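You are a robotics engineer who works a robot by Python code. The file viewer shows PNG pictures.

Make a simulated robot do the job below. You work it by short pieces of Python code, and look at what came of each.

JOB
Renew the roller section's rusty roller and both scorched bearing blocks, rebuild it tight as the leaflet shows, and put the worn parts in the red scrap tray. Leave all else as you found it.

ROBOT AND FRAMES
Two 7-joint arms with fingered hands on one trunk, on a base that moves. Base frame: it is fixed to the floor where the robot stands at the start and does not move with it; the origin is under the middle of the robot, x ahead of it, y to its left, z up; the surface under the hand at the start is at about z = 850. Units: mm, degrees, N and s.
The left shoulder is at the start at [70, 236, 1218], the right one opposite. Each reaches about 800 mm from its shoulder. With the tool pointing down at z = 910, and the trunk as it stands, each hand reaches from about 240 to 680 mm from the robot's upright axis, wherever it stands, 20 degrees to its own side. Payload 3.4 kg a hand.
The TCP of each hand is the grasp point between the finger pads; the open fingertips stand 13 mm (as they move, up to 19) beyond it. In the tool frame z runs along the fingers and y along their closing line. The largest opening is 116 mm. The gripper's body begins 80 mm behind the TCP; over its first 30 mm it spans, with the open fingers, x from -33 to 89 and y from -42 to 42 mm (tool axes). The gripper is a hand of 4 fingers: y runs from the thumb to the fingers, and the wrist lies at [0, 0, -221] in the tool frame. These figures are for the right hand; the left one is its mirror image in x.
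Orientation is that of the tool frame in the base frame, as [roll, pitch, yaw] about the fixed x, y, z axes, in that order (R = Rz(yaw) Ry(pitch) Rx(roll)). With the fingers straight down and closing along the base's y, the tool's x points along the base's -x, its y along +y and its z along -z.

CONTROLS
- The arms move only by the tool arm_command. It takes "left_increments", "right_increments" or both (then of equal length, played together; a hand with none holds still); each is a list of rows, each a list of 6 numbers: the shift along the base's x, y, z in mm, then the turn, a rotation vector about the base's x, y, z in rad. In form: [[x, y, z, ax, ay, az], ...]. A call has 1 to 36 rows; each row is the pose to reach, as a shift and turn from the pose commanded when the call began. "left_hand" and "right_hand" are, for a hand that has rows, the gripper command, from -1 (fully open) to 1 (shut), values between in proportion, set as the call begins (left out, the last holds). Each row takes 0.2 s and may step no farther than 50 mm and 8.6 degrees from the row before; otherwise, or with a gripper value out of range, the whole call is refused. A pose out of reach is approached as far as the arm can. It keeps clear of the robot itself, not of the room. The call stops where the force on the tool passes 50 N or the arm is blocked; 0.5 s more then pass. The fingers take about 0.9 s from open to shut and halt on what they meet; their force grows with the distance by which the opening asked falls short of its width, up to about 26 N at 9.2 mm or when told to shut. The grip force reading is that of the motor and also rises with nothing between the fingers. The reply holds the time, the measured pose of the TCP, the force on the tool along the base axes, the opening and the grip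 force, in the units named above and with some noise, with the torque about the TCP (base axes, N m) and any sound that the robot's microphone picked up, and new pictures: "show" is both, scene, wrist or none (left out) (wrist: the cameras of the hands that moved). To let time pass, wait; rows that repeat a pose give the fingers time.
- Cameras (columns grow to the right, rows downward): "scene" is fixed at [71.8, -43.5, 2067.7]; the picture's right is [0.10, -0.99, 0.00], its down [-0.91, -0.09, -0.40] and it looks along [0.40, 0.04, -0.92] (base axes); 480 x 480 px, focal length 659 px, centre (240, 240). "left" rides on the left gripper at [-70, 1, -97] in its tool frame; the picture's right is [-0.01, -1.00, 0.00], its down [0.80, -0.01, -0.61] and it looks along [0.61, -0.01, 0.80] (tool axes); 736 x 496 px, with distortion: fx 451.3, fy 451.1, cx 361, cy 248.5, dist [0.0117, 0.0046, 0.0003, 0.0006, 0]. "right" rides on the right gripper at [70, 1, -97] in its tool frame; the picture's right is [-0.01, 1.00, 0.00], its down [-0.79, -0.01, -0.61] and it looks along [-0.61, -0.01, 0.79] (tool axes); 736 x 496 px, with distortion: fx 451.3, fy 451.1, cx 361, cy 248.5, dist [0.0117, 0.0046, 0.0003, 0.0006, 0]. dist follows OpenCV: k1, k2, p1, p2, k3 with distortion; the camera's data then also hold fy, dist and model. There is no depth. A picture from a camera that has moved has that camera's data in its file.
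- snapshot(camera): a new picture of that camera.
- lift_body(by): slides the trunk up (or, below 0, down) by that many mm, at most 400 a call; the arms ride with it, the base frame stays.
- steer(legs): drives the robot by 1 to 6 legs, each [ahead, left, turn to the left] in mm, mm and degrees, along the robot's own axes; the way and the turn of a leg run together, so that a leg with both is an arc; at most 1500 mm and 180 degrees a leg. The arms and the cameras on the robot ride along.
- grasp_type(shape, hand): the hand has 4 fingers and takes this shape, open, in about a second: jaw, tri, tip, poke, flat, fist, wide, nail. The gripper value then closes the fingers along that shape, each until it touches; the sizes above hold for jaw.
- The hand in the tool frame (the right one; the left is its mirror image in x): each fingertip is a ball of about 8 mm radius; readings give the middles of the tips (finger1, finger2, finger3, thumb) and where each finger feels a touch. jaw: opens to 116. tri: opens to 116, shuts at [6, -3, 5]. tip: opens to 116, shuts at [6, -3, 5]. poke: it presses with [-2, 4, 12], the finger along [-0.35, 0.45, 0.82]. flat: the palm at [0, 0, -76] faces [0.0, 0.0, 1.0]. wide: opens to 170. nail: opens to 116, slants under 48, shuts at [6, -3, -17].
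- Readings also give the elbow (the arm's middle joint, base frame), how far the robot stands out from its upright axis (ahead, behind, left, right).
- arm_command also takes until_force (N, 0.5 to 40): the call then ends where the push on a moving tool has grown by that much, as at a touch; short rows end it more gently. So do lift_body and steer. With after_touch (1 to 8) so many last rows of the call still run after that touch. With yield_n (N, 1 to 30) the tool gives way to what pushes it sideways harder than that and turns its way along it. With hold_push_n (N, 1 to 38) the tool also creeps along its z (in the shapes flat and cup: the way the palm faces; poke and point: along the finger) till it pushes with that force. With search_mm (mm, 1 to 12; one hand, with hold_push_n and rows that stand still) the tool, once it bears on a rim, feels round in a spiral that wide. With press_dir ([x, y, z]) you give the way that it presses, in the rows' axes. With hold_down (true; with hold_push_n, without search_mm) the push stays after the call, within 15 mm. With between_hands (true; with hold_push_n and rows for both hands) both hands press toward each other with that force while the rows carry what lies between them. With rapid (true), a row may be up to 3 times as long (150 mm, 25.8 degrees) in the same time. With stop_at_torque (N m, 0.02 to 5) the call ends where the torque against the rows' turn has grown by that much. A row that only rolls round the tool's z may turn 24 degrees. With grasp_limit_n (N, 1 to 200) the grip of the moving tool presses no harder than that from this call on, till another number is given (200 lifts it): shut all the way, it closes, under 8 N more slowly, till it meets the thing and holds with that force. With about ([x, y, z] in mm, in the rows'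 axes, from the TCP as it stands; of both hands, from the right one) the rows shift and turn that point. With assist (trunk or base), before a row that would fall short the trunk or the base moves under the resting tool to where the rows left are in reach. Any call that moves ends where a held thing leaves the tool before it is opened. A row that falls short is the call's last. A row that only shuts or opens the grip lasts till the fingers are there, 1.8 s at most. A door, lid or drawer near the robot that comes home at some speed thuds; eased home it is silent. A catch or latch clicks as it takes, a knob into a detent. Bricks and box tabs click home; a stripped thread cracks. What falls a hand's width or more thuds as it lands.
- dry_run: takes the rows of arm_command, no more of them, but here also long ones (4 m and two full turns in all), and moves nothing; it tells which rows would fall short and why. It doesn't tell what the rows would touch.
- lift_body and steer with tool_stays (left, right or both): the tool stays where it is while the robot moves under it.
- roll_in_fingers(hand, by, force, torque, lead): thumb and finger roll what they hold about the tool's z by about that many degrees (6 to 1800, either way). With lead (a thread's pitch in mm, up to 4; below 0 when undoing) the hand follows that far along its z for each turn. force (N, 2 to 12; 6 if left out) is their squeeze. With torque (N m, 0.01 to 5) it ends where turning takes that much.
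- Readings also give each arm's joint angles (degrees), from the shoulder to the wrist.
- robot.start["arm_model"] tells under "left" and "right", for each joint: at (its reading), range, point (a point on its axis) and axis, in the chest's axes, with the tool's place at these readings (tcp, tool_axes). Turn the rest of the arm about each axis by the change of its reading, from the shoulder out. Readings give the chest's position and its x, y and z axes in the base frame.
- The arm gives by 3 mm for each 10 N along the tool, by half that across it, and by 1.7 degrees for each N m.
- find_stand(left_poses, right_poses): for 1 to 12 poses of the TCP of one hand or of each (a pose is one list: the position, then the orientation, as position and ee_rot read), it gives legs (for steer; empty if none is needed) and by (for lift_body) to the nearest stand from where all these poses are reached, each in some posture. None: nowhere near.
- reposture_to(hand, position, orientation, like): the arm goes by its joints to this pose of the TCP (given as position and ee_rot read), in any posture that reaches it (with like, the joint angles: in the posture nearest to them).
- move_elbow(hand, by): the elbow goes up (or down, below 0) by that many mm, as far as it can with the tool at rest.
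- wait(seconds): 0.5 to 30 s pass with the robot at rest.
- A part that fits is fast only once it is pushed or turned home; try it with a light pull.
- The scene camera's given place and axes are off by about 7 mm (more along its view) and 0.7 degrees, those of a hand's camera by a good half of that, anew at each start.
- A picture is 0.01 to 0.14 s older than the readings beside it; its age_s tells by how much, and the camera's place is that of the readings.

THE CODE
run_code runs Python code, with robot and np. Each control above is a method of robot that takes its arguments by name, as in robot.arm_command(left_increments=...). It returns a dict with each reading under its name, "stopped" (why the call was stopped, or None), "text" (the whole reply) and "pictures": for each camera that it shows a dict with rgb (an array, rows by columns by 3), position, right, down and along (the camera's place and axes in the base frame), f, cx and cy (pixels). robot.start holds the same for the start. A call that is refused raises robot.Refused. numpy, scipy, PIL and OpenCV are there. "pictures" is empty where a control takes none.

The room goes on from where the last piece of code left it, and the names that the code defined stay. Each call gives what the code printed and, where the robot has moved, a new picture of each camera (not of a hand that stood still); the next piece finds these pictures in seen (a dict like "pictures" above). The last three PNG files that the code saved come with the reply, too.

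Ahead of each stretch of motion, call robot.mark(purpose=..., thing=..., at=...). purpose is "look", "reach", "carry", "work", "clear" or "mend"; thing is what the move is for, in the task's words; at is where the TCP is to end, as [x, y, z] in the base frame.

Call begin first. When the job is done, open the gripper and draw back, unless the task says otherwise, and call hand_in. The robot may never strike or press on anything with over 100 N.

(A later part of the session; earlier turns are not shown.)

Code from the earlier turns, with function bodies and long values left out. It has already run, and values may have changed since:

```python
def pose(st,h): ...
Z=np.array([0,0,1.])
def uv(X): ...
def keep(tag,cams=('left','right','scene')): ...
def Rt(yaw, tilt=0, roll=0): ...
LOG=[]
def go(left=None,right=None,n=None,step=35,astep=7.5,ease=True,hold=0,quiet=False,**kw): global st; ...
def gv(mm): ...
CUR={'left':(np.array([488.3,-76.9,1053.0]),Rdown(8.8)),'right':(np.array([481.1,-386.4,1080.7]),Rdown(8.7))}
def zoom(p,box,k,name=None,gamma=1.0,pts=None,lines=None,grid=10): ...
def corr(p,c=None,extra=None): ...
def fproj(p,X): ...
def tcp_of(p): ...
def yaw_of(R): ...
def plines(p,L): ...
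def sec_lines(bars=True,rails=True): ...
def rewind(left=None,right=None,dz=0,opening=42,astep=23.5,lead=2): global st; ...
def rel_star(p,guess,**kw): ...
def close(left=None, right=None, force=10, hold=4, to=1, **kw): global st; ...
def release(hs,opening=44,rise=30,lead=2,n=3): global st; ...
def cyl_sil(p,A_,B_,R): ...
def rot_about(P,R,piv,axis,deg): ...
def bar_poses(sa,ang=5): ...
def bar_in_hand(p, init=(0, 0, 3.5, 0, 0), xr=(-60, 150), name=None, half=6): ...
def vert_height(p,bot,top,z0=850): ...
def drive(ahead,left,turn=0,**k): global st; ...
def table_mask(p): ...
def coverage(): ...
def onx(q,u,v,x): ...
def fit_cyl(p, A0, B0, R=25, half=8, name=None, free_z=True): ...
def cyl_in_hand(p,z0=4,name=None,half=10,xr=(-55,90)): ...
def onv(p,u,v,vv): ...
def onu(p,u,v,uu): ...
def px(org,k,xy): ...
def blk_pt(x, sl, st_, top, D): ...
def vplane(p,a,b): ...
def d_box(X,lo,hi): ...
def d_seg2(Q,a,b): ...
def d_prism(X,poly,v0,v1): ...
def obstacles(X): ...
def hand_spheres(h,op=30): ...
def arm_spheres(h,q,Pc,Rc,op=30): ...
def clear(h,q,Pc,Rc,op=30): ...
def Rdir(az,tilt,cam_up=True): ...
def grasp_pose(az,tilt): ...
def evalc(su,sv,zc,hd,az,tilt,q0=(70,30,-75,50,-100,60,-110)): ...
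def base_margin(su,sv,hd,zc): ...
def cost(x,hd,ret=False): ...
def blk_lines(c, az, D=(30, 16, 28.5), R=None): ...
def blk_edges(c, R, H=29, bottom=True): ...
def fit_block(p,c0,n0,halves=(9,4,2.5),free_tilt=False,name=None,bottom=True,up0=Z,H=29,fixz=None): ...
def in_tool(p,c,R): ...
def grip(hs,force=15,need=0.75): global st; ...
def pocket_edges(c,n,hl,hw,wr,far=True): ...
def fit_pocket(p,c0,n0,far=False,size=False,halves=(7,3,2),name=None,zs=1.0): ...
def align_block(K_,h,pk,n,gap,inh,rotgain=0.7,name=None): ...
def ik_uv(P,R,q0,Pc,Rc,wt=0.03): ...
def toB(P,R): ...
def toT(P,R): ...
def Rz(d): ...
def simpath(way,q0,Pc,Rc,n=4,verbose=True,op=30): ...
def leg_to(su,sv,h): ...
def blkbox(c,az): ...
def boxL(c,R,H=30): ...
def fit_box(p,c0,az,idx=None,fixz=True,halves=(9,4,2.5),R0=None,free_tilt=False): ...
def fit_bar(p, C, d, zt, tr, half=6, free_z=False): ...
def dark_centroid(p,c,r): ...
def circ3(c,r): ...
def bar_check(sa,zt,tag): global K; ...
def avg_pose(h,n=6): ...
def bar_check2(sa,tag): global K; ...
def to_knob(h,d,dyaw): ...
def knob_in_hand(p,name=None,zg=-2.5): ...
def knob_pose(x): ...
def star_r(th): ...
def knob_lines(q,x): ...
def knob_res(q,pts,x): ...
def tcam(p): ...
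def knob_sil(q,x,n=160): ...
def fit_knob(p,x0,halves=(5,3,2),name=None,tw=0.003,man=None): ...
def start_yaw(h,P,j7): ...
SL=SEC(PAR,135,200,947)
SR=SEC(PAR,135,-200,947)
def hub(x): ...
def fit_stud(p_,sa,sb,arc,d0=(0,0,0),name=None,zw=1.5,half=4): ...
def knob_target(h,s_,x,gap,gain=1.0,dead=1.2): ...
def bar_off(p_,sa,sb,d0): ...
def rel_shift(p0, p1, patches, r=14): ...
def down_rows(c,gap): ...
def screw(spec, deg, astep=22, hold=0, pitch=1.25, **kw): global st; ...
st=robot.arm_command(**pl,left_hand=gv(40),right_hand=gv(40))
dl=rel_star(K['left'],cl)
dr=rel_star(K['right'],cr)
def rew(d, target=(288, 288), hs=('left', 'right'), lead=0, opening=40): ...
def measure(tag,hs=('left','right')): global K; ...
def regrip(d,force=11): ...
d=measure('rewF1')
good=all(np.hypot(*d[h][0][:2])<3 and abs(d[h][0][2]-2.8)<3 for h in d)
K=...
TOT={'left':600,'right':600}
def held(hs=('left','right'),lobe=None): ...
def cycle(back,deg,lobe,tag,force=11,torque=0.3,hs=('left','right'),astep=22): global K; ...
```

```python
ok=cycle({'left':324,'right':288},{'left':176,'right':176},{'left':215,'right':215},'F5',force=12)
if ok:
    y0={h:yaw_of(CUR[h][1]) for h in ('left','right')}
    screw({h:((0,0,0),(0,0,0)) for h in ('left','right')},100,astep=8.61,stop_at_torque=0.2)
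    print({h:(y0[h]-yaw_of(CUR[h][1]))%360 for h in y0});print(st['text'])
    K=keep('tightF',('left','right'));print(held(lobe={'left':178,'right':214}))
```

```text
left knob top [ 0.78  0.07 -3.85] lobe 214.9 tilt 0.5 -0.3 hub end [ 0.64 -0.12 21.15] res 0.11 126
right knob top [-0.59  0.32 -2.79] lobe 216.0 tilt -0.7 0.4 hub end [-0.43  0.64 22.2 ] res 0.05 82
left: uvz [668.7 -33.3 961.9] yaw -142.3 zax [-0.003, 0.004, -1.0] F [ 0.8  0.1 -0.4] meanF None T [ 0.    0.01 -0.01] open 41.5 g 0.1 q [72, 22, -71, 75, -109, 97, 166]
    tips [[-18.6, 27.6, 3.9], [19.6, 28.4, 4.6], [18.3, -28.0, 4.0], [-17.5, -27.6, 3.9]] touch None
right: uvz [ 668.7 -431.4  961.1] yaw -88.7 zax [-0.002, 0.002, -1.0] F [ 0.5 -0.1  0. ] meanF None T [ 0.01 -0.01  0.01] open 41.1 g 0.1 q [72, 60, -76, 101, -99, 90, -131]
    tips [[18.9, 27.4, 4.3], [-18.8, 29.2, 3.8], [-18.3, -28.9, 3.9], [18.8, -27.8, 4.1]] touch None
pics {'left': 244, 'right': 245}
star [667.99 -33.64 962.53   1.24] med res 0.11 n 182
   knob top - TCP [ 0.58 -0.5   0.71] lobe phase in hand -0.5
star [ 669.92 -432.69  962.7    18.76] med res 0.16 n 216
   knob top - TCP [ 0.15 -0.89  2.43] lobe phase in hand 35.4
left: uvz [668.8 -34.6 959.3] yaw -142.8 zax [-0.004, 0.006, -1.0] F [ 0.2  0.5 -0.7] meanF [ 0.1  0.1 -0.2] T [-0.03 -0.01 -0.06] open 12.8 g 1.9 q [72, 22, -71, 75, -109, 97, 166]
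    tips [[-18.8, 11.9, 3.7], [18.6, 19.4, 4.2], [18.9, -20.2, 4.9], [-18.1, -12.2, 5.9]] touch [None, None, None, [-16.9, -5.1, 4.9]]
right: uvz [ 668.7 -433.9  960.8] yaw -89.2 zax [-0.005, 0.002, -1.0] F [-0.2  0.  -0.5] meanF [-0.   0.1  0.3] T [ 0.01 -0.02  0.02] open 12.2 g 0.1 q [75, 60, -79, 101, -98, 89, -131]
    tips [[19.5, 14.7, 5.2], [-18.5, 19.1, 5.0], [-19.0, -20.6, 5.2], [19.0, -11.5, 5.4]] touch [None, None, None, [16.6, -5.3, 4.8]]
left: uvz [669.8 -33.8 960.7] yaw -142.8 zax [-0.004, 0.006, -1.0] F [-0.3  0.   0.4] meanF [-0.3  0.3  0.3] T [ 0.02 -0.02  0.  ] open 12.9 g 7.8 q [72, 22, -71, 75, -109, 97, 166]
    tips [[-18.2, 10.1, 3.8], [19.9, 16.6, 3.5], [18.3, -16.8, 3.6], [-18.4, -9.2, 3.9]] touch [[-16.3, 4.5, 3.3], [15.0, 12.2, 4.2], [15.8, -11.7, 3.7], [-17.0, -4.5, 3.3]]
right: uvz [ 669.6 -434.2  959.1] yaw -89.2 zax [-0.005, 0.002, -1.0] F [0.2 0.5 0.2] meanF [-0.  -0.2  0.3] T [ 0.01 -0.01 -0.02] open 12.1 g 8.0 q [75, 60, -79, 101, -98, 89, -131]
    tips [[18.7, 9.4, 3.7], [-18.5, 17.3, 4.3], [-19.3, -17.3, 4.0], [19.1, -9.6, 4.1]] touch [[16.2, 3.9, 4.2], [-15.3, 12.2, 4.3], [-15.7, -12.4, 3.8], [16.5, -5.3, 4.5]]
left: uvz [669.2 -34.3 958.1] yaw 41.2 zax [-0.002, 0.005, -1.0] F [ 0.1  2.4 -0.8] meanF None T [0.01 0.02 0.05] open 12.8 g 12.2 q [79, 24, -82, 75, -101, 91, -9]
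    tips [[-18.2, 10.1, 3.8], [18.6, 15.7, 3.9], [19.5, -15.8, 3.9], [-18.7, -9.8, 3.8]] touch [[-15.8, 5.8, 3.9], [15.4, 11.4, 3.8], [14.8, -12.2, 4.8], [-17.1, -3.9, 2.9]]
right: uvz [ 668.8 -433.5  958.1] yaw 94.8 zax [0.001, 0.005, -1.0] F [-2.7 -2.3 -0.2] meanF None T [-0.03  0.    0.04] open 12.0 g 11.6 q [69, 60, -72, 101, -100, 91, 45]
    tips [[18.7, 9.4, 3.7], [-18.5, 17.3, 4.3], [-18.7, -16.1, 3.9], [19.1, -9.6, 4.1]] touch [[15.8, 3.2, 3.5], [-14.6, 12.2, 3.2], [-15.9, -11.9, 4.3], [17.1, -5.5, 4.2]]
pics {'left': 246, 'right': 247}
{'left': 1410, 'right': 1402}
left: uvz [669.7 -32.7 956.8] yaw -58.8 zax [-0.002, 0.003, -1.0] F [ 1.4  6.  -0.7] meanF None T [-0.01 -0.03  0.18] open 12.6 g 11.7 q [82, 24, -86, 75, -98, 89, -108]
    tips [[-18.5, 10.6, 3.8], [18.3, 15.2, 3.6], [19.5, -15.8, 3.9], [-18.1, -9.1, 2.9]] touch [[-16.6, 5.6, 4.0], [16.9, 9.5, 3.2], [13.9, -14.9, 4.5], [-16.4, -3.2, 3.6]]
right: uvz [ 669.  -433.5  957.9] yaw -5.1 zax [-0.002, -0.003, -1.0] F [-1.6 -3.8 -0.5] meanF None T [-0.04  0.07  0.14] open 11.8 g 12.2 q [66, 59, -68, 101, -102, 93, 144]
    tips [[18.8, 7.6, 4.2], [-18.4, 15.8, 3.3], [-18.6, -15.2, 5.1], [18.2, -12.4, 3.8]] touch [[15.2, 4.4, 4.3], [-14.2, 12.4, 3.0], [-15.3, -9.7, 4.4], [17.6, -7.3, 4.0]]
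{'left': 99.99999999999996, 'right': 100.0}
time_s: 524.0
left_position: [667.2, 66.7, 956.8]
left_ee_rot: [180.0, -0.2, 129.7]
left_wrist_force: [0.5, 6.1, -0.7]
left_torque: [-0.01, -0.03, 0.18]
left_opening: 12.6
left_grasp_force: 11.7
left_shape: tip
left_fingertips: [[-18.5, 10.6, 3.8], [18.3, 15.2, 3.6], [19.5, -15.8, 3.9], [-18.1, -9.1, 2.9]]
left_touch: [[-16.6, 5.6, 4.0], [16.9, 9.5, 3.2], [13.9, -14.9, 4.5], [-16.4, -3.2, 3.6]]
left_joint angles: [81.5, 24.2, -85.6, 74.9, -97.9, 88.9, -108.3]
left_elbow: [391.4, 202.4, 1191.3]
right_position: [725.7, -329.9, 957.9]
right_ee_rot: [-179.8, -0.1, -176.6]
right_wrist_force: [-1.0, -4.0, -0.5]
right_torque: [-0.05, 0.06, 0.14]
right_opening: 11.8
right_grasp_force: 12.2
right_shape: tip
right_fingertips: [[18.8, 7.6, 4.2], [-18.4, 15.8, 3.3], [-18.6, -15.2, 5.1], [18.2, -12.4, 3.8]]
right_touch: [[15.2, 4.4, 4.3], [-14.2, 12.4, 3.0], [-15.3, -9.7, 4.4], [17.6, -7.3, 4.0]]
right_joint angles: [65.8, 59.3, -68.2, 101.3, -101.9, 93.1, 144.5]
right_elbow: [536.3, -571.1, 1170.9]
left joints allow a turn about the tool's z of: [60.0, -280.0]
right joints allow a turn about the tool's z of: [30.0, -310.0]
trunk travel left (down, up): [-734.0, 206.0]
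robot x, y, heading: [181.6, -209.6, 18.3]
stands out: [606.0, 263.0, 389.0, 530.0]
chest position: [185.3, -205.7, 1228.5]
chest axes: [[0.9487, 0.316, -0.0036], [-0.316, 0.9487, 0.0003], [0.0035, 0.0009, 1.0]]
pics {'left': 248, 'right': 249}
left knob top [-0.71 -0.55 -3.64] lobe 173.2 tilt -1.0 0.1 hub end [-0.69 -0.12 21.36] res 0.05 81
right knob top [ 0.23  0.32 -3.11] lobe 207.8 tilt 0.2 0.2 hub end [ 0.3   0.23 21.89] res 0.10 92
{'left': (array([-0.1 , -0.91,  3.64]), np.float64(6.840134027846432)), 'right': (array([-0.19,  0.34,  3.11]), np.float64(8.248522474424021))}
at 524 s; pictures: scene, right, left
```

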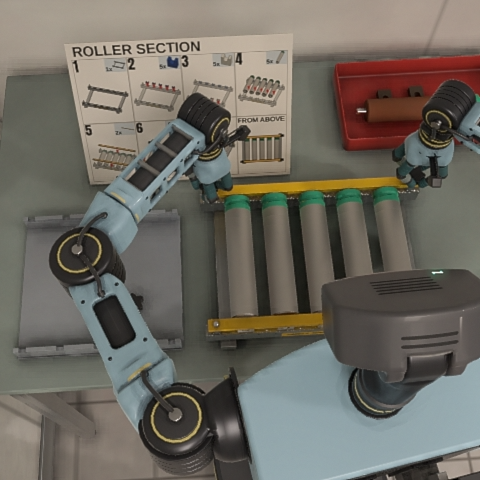

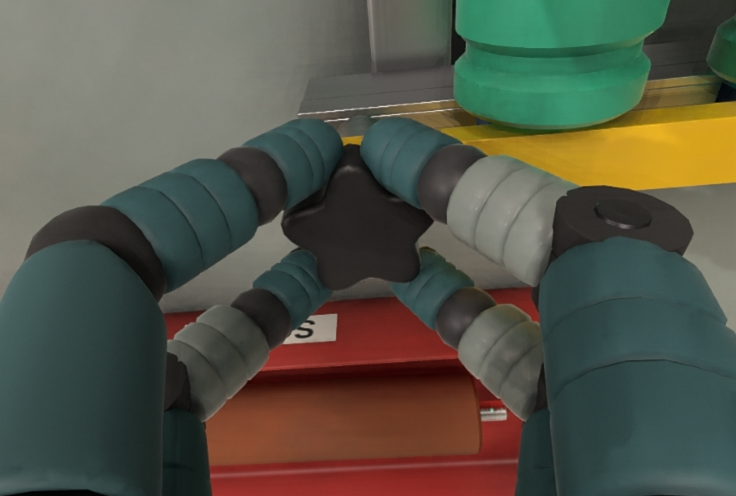

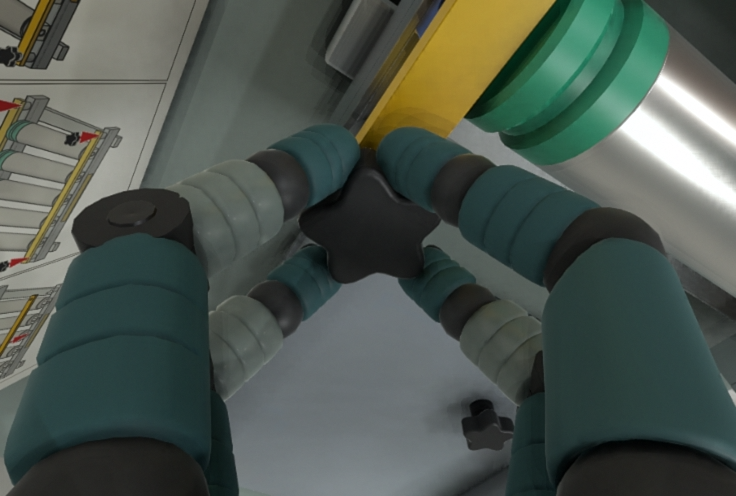

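```python
for i,x in enumerate(LOG[:60]):
    if x.get('left_touch') or x.get('right_touch'):
        print(i,x['time_s'],'yaw %.0f %.0f'%(yaw_of(pose(x,'left')[1]),yaw_of(pose(x,'right')[1])),'j7',round(x['left_joint angles'][6]),round(x['right_joint angles'][6]),'Tz',x['left_torque'][2],x['right_torque'][2],'Fz',x['left_wrist_force'][2],x['right_wrist_force'][2],'g',x['left_grasp_force'],x['right_grasp_force'],(x.get('stopped') or '')[:70])
print([k for k in st if k!='pictures'])
```

```text
2 12.0 yaw -108 0 j7 -127 161 Tz 0.01 0.03 Fz -0.2 1.4 g 18.1 0.0 
3 13.3 yaw -108 8 j7 -127 153 Tz -0.01 -0.03 Fz -0.5 -0.1 g 26.2 26.1 
4 14.5 yaw -108 16 j7 -127 145 Tz -0.04 -0.06 Fz -0.8 0.1 g 26.3 25.8 
5 15.4 yaw -108 26 j7 -127 135 Tz -0.03 -0.04 Fz 1.2 -0.1 g 26.2 25.7 
6 19.2 yaw -180 -46 j7 160 -152 Tz -0.04 -0.02 Fz 0.5 -0.5 g 25.7 26.2 
7 20.5 yaw -180 -46 j7 160 -152 Tz -0.01 -0.01 Fz -6.4 -4.7 g 26.2 25.9 
9 28.8 yaw -112 17 j7 -132 144 Tz -0.04 -0.03 Fz 0.1 0.4 g 4.8 7.3 
10 32.3 yaw 176 -55 j7 156 -143 Tz 0.01 -0.02 Fz -2.3 -5.9 g 10.0 9.8 
12 38.6 yaw -112 17 j7 -132 144 Tz -0.03 0.0 Fz -0.5 -1.3 g 8.4 8.5 
13 42.1 yaw 176 -55 j7 156 -143 Tz -0.06 -0.03 Fz -1.9 -2.2 g 10.2 9.4 
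14 42.9 yaw 176 -56 j7 156 -143 Tz -0.05 -0.01 Fz -5.5 -3.9 g 10.0 10.0 
16 49.9 yaw -112 17 j7 -132 144 Tz 0.04 0.01 Fz -0.6 -0.1 g 8.6 9.5 
17 53.3 yaw 176 -55 j7 156 -143 Tz -0.03 -0.04 Fz -3.0 -3.2 g 10.4 9.6 
19 59.4 yaw -112 17 j7 -132 144 Tz -0.03 -0.03 Fz 1.0 0.0 g 6.3 0.1 
20 63.3 yaw 176 -56 j7 155 -143 Tz -0.06 0.04 Fz -0.8 -0.6 g 9.6 7.3 
21 65.0 yaw 176 -56 j7 156 -145 Tz 0.03 0.02 Fz -0.4 -0.2 g 6.6 6.9 
22 67.2 yaw 125 -85 j7 70 -140 Tz -0.04 -0.03 Fz -0.6 0.3 g 6.7 6.8 
23 71.0 yaw 50 170 j7 -5 -30 Tz 0.01 0.02 Fz -0.6 0.1 g 7.2 7.5 
24 73.2 yaw 50 170 j7 -5 -29 Tz 0.0 0.04 Fz -0.2 -0.9 g 7.2 8.1 stopped in row 8 (right hand): the force on the tool changed by as muc
25 75.0 yaw 50 170 j7 -5 -29 Tz -0.02 0.02 Fz 0.5 0.0 g 7.1 6.9 stopped in row 7 (left hand): the force on the tool changed by as much
32 92.5 yaw -90 -18 j7 -148 140 Tz -0.03 0.0 Fz -0.3 -0.4 g 8.2 8.4 
33 93.7 yaw -87 -15 j7 -145 137 Tz -0.05 -0.04 Fz -0.7 0.1 g 12.0 11.9 
34 94.3 yaw -84 -12 j7 -142 134 Tz -0.03 -0.03 Fz -0.5 0.2 g 12.5 11.7 
35 95.1 yaw -80 -8 j7 -138 130 Tz -0.04 -0.03 Fz 0.3 -0.3 g 12.2 11.8 
36 95.7 yaw -72 -0 j7 -130 122 Tz -0.04 -0.04 Fz -0.4 -0.1 g 12.2 12.1 
37 98.9 yaw -162 -90 j7 136 -148 Tz -0.01 -0.02 Fz -3.2 -0.4 g 11.6 11.9 
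39 106.5 yaw -90 -18 j7 -148 140 Tz 0.02 0.04 Fz 0.0 -0.1 g 7.1 8.2 
40 109.9 yaw -162 -90 j7 136 -147 Tz -0.03 -0.03 Fz 0.4 -1.1 g 9.9 9.7 
42 116.2 yaw -90 -18 j7 -148 140 Tz -0.04 -0.05 Fz -0.1 -0.2 g 8.7 6.8 
43 119.7 yaw -162 -90 j7 136 -148 Tz -0.04 0.0 Fz 0.0 -4.2 g 10.2 10.6 
45 127.3 yaw -90 -18 j7 -148 140 Tz 0.0 0.0 Fz 0.2 -0.6 g 6.5 7.3 
46 130.7 yaw -162 -90 j7 137 -148 Tz -0.05 -0.04 Fz -4.4 -4.9 g 10.4 9.9 
48 137.2 yaw -90 -18 j7 -148 140 Tz 0.01 0.02 Fz -1.0 0.5 g 6.7 6.6 
49 141.1 yaw -162 -90 j7 138 -147 Tz -0.02 -0.03 Fz -3.2 -3.6 g 10.0 10.5 
50 142.5 yaw -138 -70 j7 161 -167 Tz 0.01 0.02 Fz 1.0 0.3 g 6.9 6.6 
51 144.1 yaw -138 -70 j7 161 -167 Tz -0.01 0.04 Fz 0.6 0.8 g 6.7 6.9 
52 147.6 yaw 150 -160 j7 84 -76 Tz -0.02 -0.05 Fz -0.6 -0.3 g 6.8 6.6 
53 149.2 yaw 150 -160 j7 84 -76 Tz 0.01 -0.02 Fz -1.2 -0.7 g 7.2 6.7 stopped in row 6 (right hand): the force on the tool changed by as muc
54 151.0 yaw 150 -160 j7 84 -76 Tz 0.02 -0.01 Fz 0.6 -0.3 g 7.8 7.1 stopped in row 6 (left hand): the force on the tool changed by as much
55 152.7 yaw 150 -160 j7 84 -76 Tz 0.01 0.04 Fz 1.4 0.3 g 2.5 1.7 
59 163.6 yaw 90 90 j7 65 94 Tz 0.01 -0.03 Fz -1.3 -0.3 g 15.3 0.2 
['stopped', 'text', 'time_s', 'left_position', 'left_ee_rot', 'left_wrist_force', 'left_torque', 'left_opening', 'left_grasp_force', 'left_shape', 'left_fingertips', 'left_touch', 'left_joint angles', 'left_elbow', 'right_position', 'right_ee_rot', 'right_wrist_force', 'right_torque', 'right_opening', 'right_grasp_force', 'right_shape', 'right_fingertips', 'right_touch', 'right_joint angles', 'right_elbow', "left joints allow a turn about the tool's z of", "right joints allow a turn about the tool's z of", 'trunk travel left (down, up)', 'robot x, y, heading', 'stands out', 'chest position', 'chest axes']
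at 524 s; pictures: none, as the robot has not moved
```

```python
def lobe_now(lobe,hs=('left','right')):
    global K
    K=keep('tight',hs);d=held(hs,lobe)
    for h in hs:
        mf=st.get(h+'_mean force');print('>>',h,'hand yaw %.1f lag %.1f knob angle %.1f Tz %.2f'%(yaw_of(tcp_of(K[h])[1]),d[h][1],yaw_of(tcp_of(K[h])[1])+d[h][1],st[h+'_torque'][2]))
    return d
screw({'left':((0,0,0),(0.2,0.8,0)),'right':((0,0,0),(-0.3,-0.6,0))},22,astep=5.6,stop_at_torque=0.3)
d=lobe_now({'left':171,'right':206})
```

```text
left: uvz [669.8 -32.7 957.9] yaw -80.5 zax [0.003, 0.002, -1.0] F [ 3.   5.1 -0.9] meanF None T [ 0.02 -0.01  0.21] open 10.7 g 12.1 q [82, 24, -86, 75, -98, 88, -130]
    tips [[-18.5, 10.6, 3.8], [19.3, 12.9, 3.2], [19.0, -14.7, 2.6], [-18.9, -7.4, 3.5]] touch [[-17.4, 6.6, 4.2], [16.2, 6.8, 2.9], [13.5, -12.6, 3.4], [-14.6, -6.9, 0.8]]
right: uvz [ 668.8 -433.8  957.8] yaw -26.9 zax [-0.005, -0.005, -1.0] F [-2.8 -4.  -0.4] meanF None T [-0.02  0.08  0.25] open 11.7 g 12.0 q [65, 59, -67, 101, -102, 94, 166]
    tips [[18.4, 6.7, 3.9], [-18.1, 16.3, 3.2], [-18.7, -14.1, 4.2], [18.2, -12.4, 3.8]] touch [[14.5, 4.4, 3.6], [-13.9, 12.7, 2.7], [-16.4, -9.7, 3.8], [16.7, -6.0, 3.8]]
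pics {'left': 250, 'right': 251}
left knob top [-0.86 -1.7  -3.38] lobe 166.8 tilt -1.0 1.3 hub end [-0.3  -1.29 21.61] res 0.07 73
right knob top [ 0.97  0.52 -3.9 ] lobe 205.5 tilt 1.0 -0.6 hub end [ 0.72  0.06 21.09] res 0.08 87
>> left hand yaw -80.5 lag 13.2 knob angle -67.3 Tz 0.21
>> right hand yaw -26.9 lag 10.5 knob angle -16.4 Tz 0.25
at 525 s; pictures: scene, right, left
```

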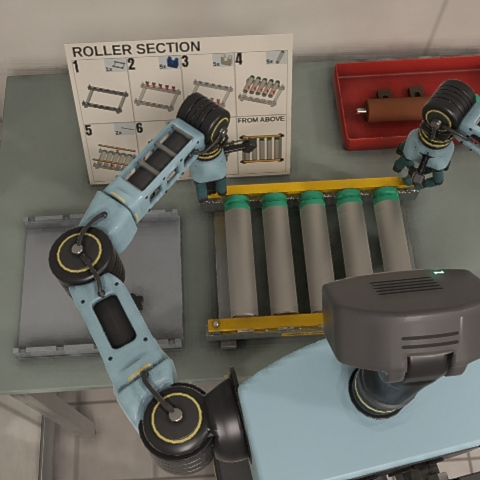

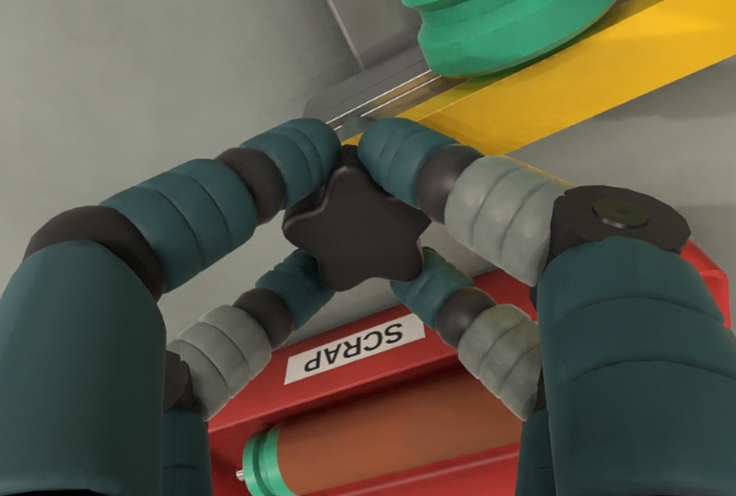

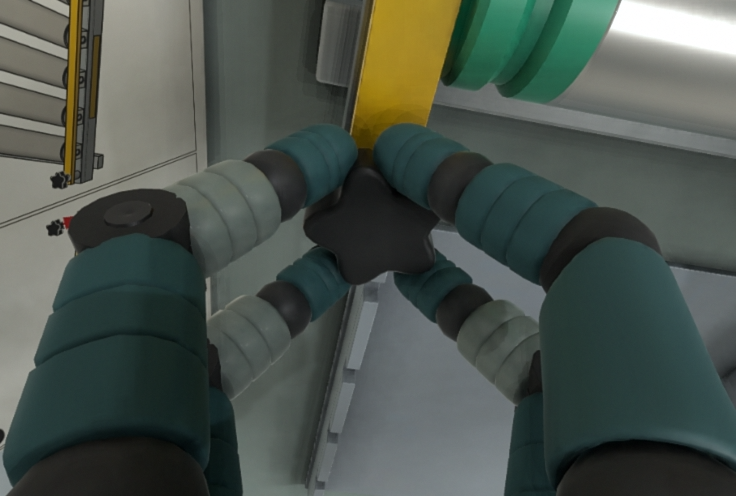

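```python
d0={h:(np.array([d[h][0][0]*.5,d[h][0][1]*.5,d[h][0][2]]),d[h][1]) for h in d}
rew(d0,target=(72,72),lead=2)
d=measure('rewF6')
print({h:d[h][2][3] for h in d})
if all(np.hypot(*d[h][0][:2])<3 and abs(d[h][0][2]-2.8)<3 for h in d) and regrip(d,17):
    screw({'left':((0,0,0),(0,0,0)),'right':((0,0,0),(0,0,0))},42,astep=6,stop_at_torque=0.4)
    d=lobe_now({'left':170,'right':206})
```

```text
left: uvz [669.7 -34.4 959.4] yaw 4.1 zax [-0.002, 0.002, -1.0] F [ 0.3  0.9 -0.3] meanF None T [-0.01 -0.03 -0.01] open 41.2 g 0.0 q [80, 24, -83, 75, -99, 90, -46]
    tips [[-19.6, 28.3, 4.3], [19.0, 28.6, 5.5], [19.7, -27.4, 4.7], [-18.9, -28.0, 3.5]] touch None
right: uvz [ 668.2 -432.4  960.1] yaw 55.5 zax [-0.002, -0.0, -1.0] F [-0.5  0.8 -0.6] meanF None T [-0.05 -0.01 -0.04] open 41.1 g 0.1 q [69, 60, -72, 101, -100, 92, 84]
    tips [[18.2, 29.2, 3.7], [-19.6, 28.0, 4.2], [-20.0, -28.0, 3.8], [18.7, -28.6, 4.4]] touch None
pics {'left': 252, 'right': 253}
star [679.22 -29.69 980.7    4.9 ] med res 3.24 n 313
   knob top - TCP [10.81  4.57 21.3 ] lobe phase in hand 0.8
star [ 669.62 -434.45  961.06   21.03] med res 0.13 n 258
   knob top - TCP [ 0.1  -0.13  1.57] lobe phase in hand -34.5
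{'left': np.float64(4.899853120789581), 'right': np.float64(21.034122296104762)}
at 529 s; pictures: scene, right, left
```

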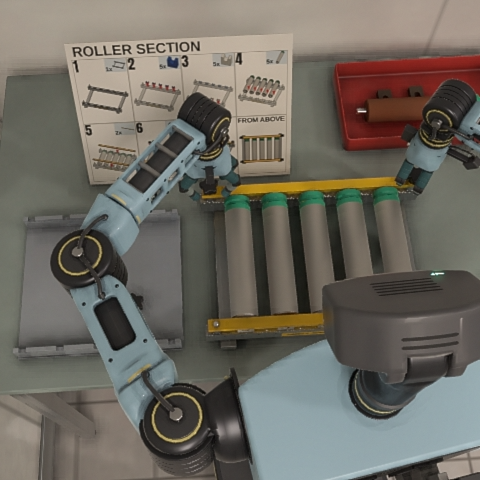

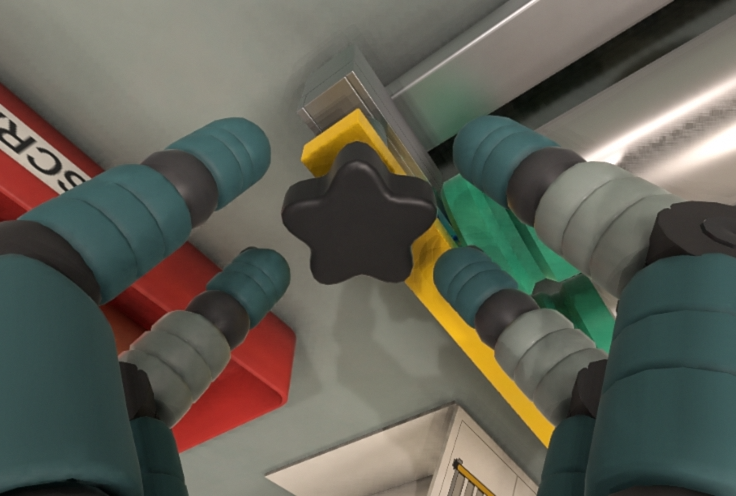

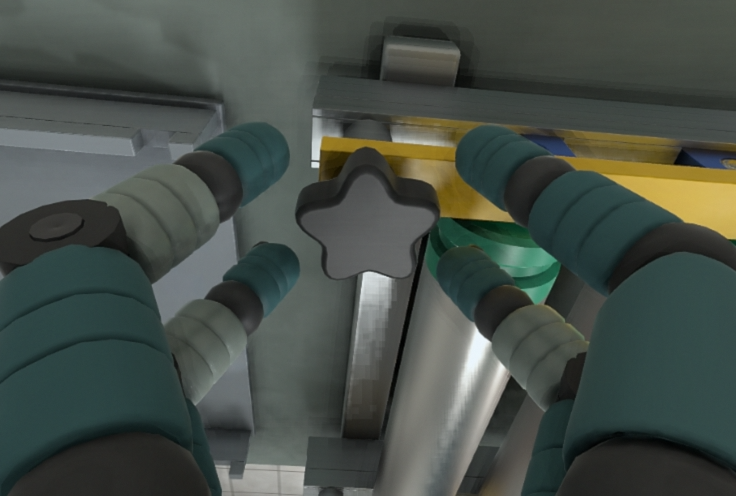

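```python
def measure(tag,hs=('left','right'),lobe=None,new=True):
    global K
    if new: K=keep(tag,hs)
    out={}
    for h in hs:
        x=fit_knob(K[h],[0,0,-2.8,lobe[h],0,0],tw=0.3,halves=(8,4,2));P,R=tcp_of(K[h])
        out[h]=(uv(R@x[:3]),(180-x[3]+18)%36-18,x);print('   ',h,out[h][0].round(2),'lag %.1f knob angle %.1f'%(out[h][1],(yaw_of(R)+180-x[3])%72))
    return out
d=measure('rewF6',lobe={'left':179,'right':215},new=False)
if all(np.hypot(*d[h][0][:2])<3 and abs(d[h][0][2]-2.8)<3 for h in d) and regrip(d,17):
    screw({'left':((0,0,0),(0,0,0)),'right':((0,0,0),(0,0,0))},42,astep=6,stop_at_torque=0.4)
    d=lobe_now({'left':170,'right':206})
```

```text
left knob top [-0.55  0.83 -2.89] lobe 176.8 tilt 1.2 -0.0 hub end [-0.57  0.3  22.11] res 0.12 148
    left [0.49 0.86 2.89] lag 3.2 knob angle 7.3
right knob top [-0.   -0.18 -1.5 ] lobe 214.5 tilt 0.1 -0.1 hub end [-0.05 -0.21 23.5 ] res 0.08 152
    right [ 0.16 -0.1   1.5 ] lag 1.5 knob angle 21.0
left: uvz [669.2 -33.2 958.8] yaw 7.4 zax [-0.002, 0.002, -1.0] F [ 0.2 -0.5 -0.3] meanF [0.1 0.1 0.2] T [-0.03 -0.02 -0.03] open 11.0 g 0.0 q [80, 24, -83, 75, -99, 90, -42]
    tips [[-18.8, 11.6, 4.9], [18.6, 18.4, 5.0], [19.4, -19.5, 4.7], [-19.1, -11.9, 4.8]] touch [None, [14.6, 12.8, 4.1], None, [-14.8, -5.1, 5.6]]
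right: uvz [ 668.8 -435.3  959.4] yaw 56.9 zax [0.005, -0.001, -1.0] F [-0.2  0.   0.2] meanF [ 0.3  0.2 -0.2] T [-0.03 -0.02 -0.05] open 12.5 g 0.1 q [69, 60, -72, 102, -100, 92, 83]
    tips [[18.6, 13.9, 4.4], [-19.2, 20.5, 3.4], [-18.7, -19.6, 5.1], [18.5, -12.2, 5.1]] touch None
left: uvz [669.7 -33.5 959. ] yaw 7.4 zax [-0.002, 0.002, -1.0] F [-0.4  0.1  0.4] meanF [-0.4 -0.9  0.2] T [-0.03 -0.02 -0.05] open 10.1 g 11.9 q [80, 24, -83, 75, -99, 90, -43]
    tips [[-19.2, 8.9, 4.0], [19.5, 16.4, 4.2], [19.5, -16.9, 3.7], [-18.4, -9.1, 4.1]] touch [[-16.1, 4.5, 4.1], [16.9, 12.7, 3.8], [14.8, -13.3, 4.0], [-16.1, -4.6, 3.6]]
right: uvz [ 668.1 -434.1  958.3] yaw 56.9 zax [0.004, -0.0, -1.0] F [-1.6  0.6  0.2] meanF [-0.6 -0.1 -0.1] T [ 0.07 -0.02 -0.03] open 10.4 g 11.9 q [69, 60, -72, 102, -100, 92, 83]
    tips [[19.3, 9.5, 5.0], [-19.4, 16.4, 4.2], [-18.9, -15.9, 3.5], [19.4, -9.5, 3.9]] touch [[15.4, 6.0, 4.7], [-14.5, 13.2, 3.8], [-14.8, -11.9, 4.3], [15.9, -4.5, 3.6]]
left: uvz [671.3 -31.6 958. ] yaw -34.0 zax [-0.004, 0.003, -1.0] F [6.  6.7 0.1] meanF None T [0.11 0.08 0.29] open 6.4 g 17.1 q [81, 24, -85, 75, -98, 90, -84]
    tips [[-19.2, 10.9, 3.7], [19.2, 8.5, 1.6], [19.1, -10.2, 1.8], [-20.2, -2.6, 1.5]] touch [[-15.6, 6.4, 3.9], [17.6, 3.5, 1.3], [15.8, -6.9, 1.8], [-14.9, -5.3, 0.3]]
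right: uvz [ 668.7 -437.3  958. ] yaw 15.5 zax [0.0, -0.0, -1.0] F [ 2.5 -7.9  0.7] meanF None T [ 0.03 -0.08  0.28] open 9.2 g 17.1 q [67, 60, -69, 102, -101, 93, 124]
    tips [[19.0, 7.1, 2.8], [-18.9, 8.9, 0.5], [-18.8, -9.2, 2.3], [19.6, -9.9, 4.4]] touch [[15.3, 8.7, 0.5], [-15.2, 8.6, -0.5], [-16.5, -3.8, 1.1], [15.4, -6.5, 3.6]]
pics {'left': 254, 'right': 255}
left knob top [-1.8  -0.   -6.55] lobe 160.4 tilt 2.6 -6.0 hub end [-4.42 -1.13 18.29] res 0.16 30
right knob top [ 0.13 -0.71 -3.99] lobe 204.4 tilt -1.4 -1.5 hub end [-0.54 -0.1  20.99] res 0.08 15
>> left hand yaw -33.9 lag -16.4 knob angle -50.3 Tz 0.29
>> right hand yaw 15.4 lag 11.6 knob angle 27.0 Tz 0.28
at 535 s; pictures: scene, right, left
```

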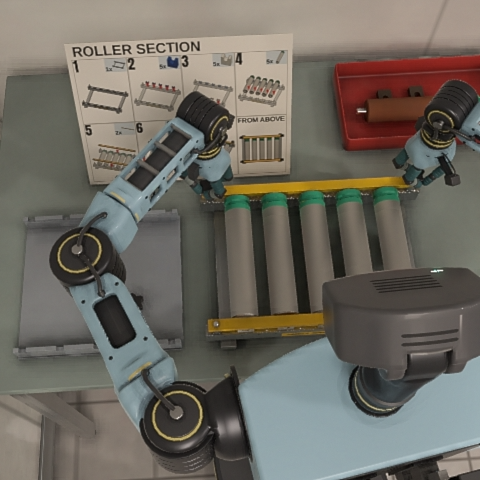

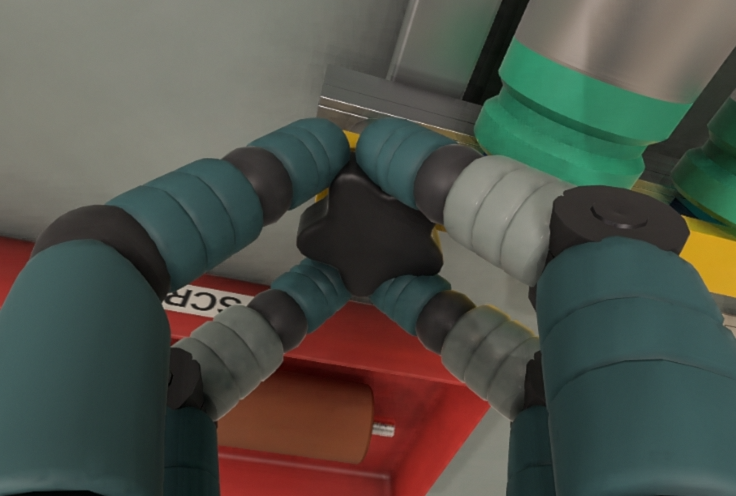

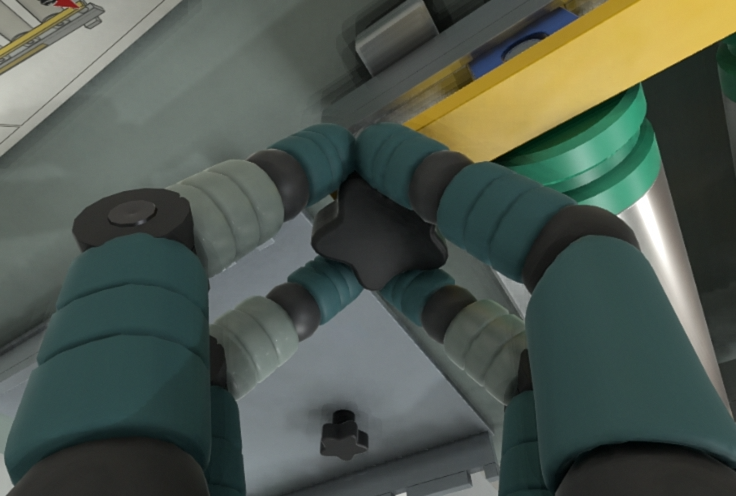

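```python
robot.mark(purpose='clear',thing='the two far star knobs',at=[float(a) for a in SR+Z*50])
release(['left','right'],opening=42,rise=36,lead=3,n=3)
K=keep('relKF',('left','right','scene'))
def knob_world(p_,S,name=None):
    P,R=tcp_of(p_);t=R.T@(S-P);best=None
    import io,contextlib
    for l in (0,18,36,54):
        with contextlib.redirect_stdout(io.StringIO()) as b:
            x=fit_knob(p_,[*t,l,0,0],tw=0.3,halves=(8,4,2))
        r=float(b.getvalue().split('res ')[1].split()[0]);n=int(b.getvalue().split()[-1])
        if best is None or n/(r+.03)>best[0]: best=(n/(r+.03),x)
    x=fit_knob(p_,best[1],tw=0.3,halves=(3,2),name=name);c=P+R@x[:3]
    print('    top',uv(c).round(1),'angle %.1f'%((yaw_of(R)+180-x[3])%72));return c,(yaw_of(R)+180-x[3])%72,x
knob_world(K['left'],SL+Z*15.3);knob_world(K['right'],SR+Z*15.3)
for h,nm,S in (('left','a.png',SL),('right','b.png',SR)):
    p=corr(K[h]);q=fproj(p,S)[0].astype(int);zoom(p,(q[0]-90,q[1]-70,q[0]+90,q[1]+110),5,nm,gamma=.6,grid=20,lines=plines(p,sec_lines(rails=False)))
```

```text
left: uvz [667.5 -32.1 995.6] yaw -34.5 zax [-0.005, -0.005, -1.0] F [-0.4 -0.9 -0.3] meanF None T [-0.    0.05 -0.01] open 43.2 g 0.0 q [84, 25, -83, 76, -96, 93, -84]
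    tips [[-19.3, 29.0, 4.9], [19.4, 29.0, 5.4], [18.9, -30.3, 3.4], [-18.4, -28.8, 4.3]] touch None
right: uvz [ 668.5 -433.1  994.5] yaw 15.1 zax [0.0, -0.002, -1.0] F [0.2 0.2 0. ] meanF None T [ 0.03 -0.03 -0.01] open 42.3 g 0.1 q [70, 60, -67, 102, -99, 98, 125]
    tips [[19.1, 29.8, 4.8], [-19.0, 28.9, 4.9], [-18.9, -29.0, 3.9], [19.5, -29.1, 4.0]] touch None
pics {'left': 256, 'right': 257, 'scene': 258}
left knob top [-1.95 -0.51 33.76] lobe 6.9 tilt -0.2 -0.4 hub end [-2.12 -0.42 58.76] res 0.06 146
    top [668.6 -34.6 961.3] angle 66.7
right knob top [-0.32 -0.75 33.22] lobe 47.5 tilt -1.0 1.0 hub end [ 0.11 -0.33 58.21] res 0.09 154
    top [ 669.7 -433.   962.7] angle 3.7
at 538 s; pictures: scene, right, left, a.png, b.png
```

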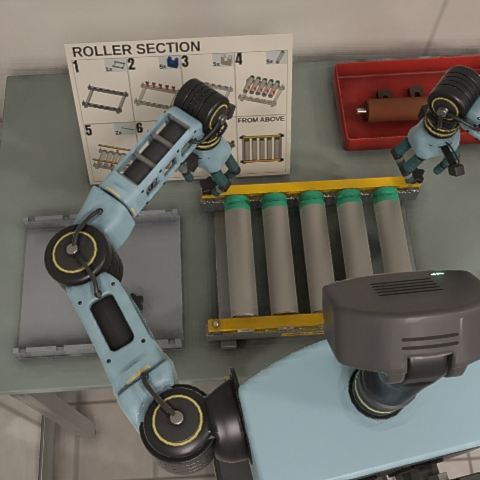

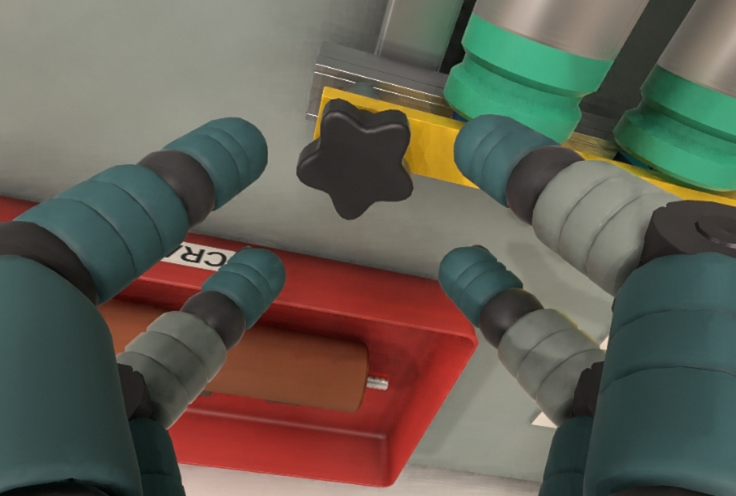

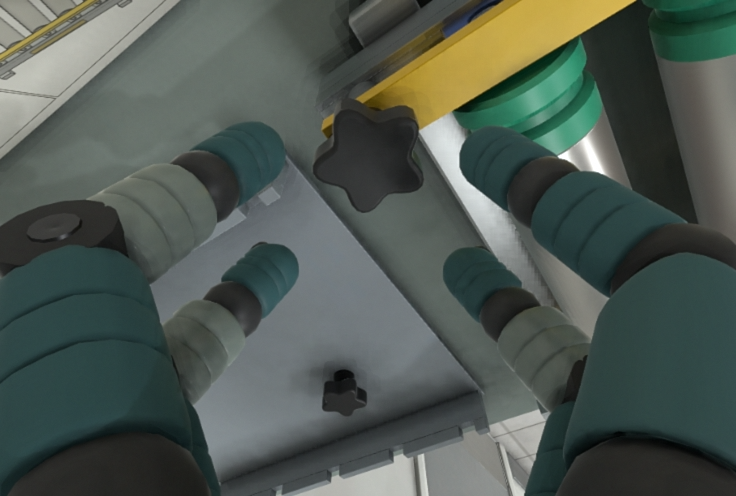

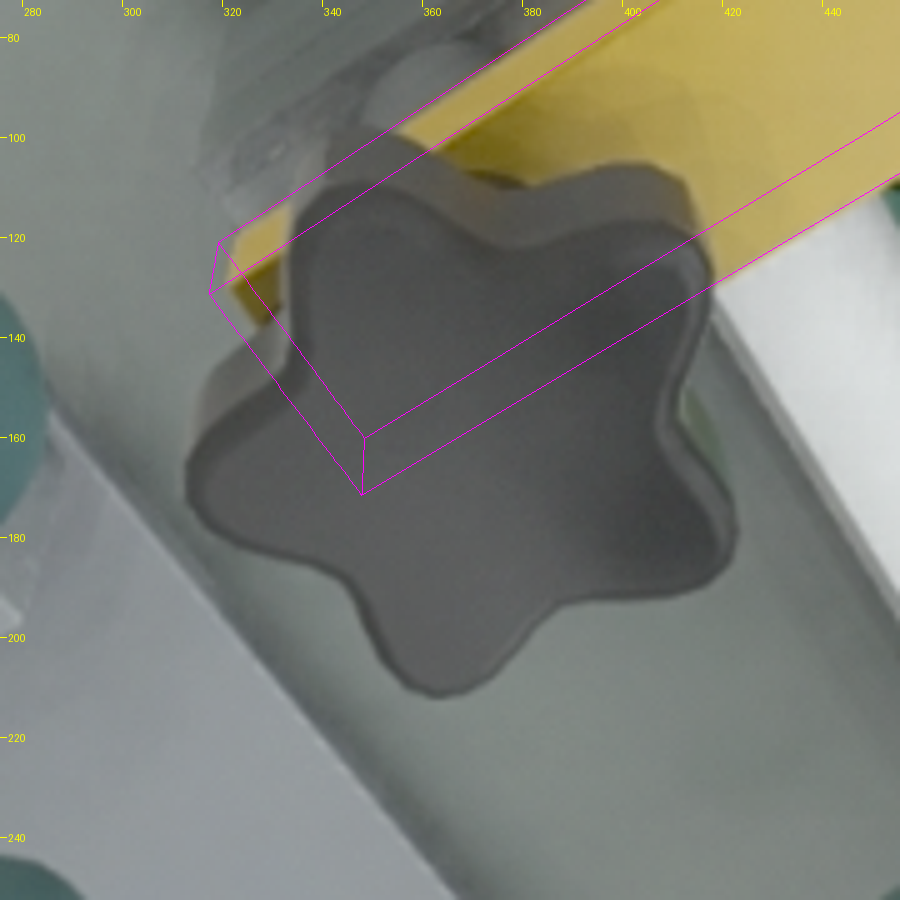

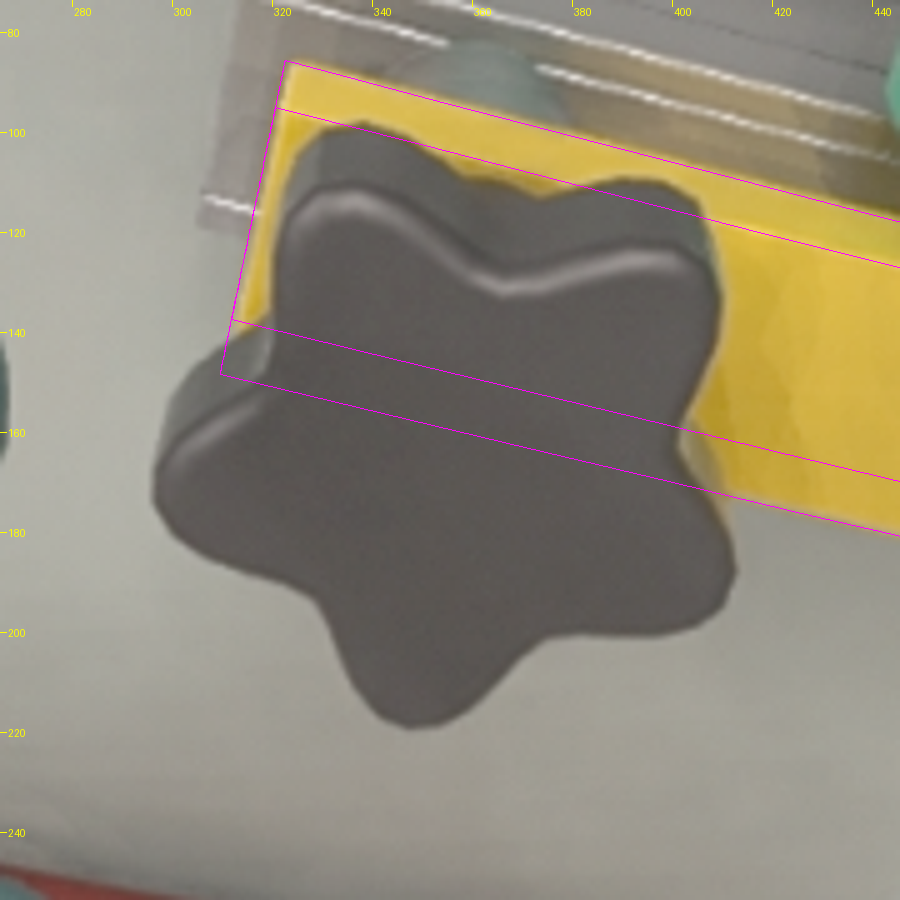

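```python
FAR={'left':np.array([19,0,-2.5]),'right':np.array([-19,0,-2.5])}
def pinch_pose(h,c,ang,near):
    y=ang-90+4;y=near+((y-near+18)%36-18)
    R=Rt(y);tipy=1 if abs(((ang-(y-4+90))+36)%72-36)<18 else -1      # the side on which the lobe's tip lies
    return c-R@(FAR[h]+[0,-tipy*1.5,0]),R,tipy
kw_={'left':knob_world(K['left'],SL+Z*15.3),'right':knob_world(K['right'],SR+Z*15.3)}
wp={};PIV={}
for h in kw_:
    CUR[h]=tcp_of(K[h]);P,R,ty=pinch_pose(h,kw_[h][0],kw_[h][1],yaw_of(CUR[h][1]));wp[h]=[(P+Z*18,R),(P,R)];PIV[h]=FAR[h]+[0,-ty*1.5,0];print(h,uv(P).round(1),yaw_of(R),ty)
robot.mark(purpose='work',thing='tighten the two far star knobs',at=[float(a) for a in wp['right'][-1][0]])
go(**wp,step=12,left_hand=gv(50),right_hand=gv(50))
K=keep('pinchF',('left','right'))
for h,nm in (('left','a.png'),('right','b.png')):
    x=fit_knob(K[h],[*PIV[h],(180+yaw_of(CUR[h][1])-kw_[h][1]),0,0],tw=0.3,halves=(8,4,2));kw_[h]+=(x,)
```

```text
left knob top [-1.95 -0.51 33.76] lobe 6.9 tilt -0.2 -0.4 hub end [-2.12 -0.42 58.76] res 0.06 146
    top [668.6 -34.6 961.3] angle 66.7
right knob top [-0.32 -0.75 33.22] lobe 47.5 tilt -1.0 1.0 hub end [ 0.11 -0.33 58.21] res 0.09 154
    top [ 669.7 -433.   962.7] angle 3.7
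left [687.1 -39.4 958.8] -19.297711540393827 1
right [ 653.2 -442.6  960.2] 25.679455763400306 -1
left: uvz [689.5 -39.6 958. ] yaw -19.3 zax [0.004, 0.0, -1.0] F [-0.6  0.2 -0.1] meanF None T [-0.01 -0.01 -0.01] open 49.7 g 0.1 q [82, 20, -84, 68, -99, 89, -72]
    tips [[-19.3, 33.0, 3.5], [19.6, 33.6, 4.8], [19.4, -32.4, 4.0], [-18.3, -33.1, 4.7]] touch None
right: uvz [ 652.4 -444.3  958.1] yaw 25.6 zax [-0.002, -0.001, -1.0] F [ 0.6 -0.2  0.2] meanF None T [-0.03 -0.01 -0.01] open 49.7 g 0.1 q [66, 64, -69, 106, -100, 92, 115]
    tips [[19.1, 33.3, 4.9], [-18.7, 32.9, 4.5], [-19.1, -32.5, 3.7], [18.3, -33.4, 3.7]] touch None
pics {'left': 259, 'right': 260}
left knob top [20.45 -0.94 -3.37] lobe 94.1 tilt 0.2 0.1 hub end [20.51 -1.05 21.63] res 0.10 150
right knob top [-20.23   1.91  -2.8 ] lobe 201.7 tilt -1.1 0.6 hub end [-19.98   2.39  22.2 ] res 0.12 159
at 539 s; pictures: scene, right, left
```

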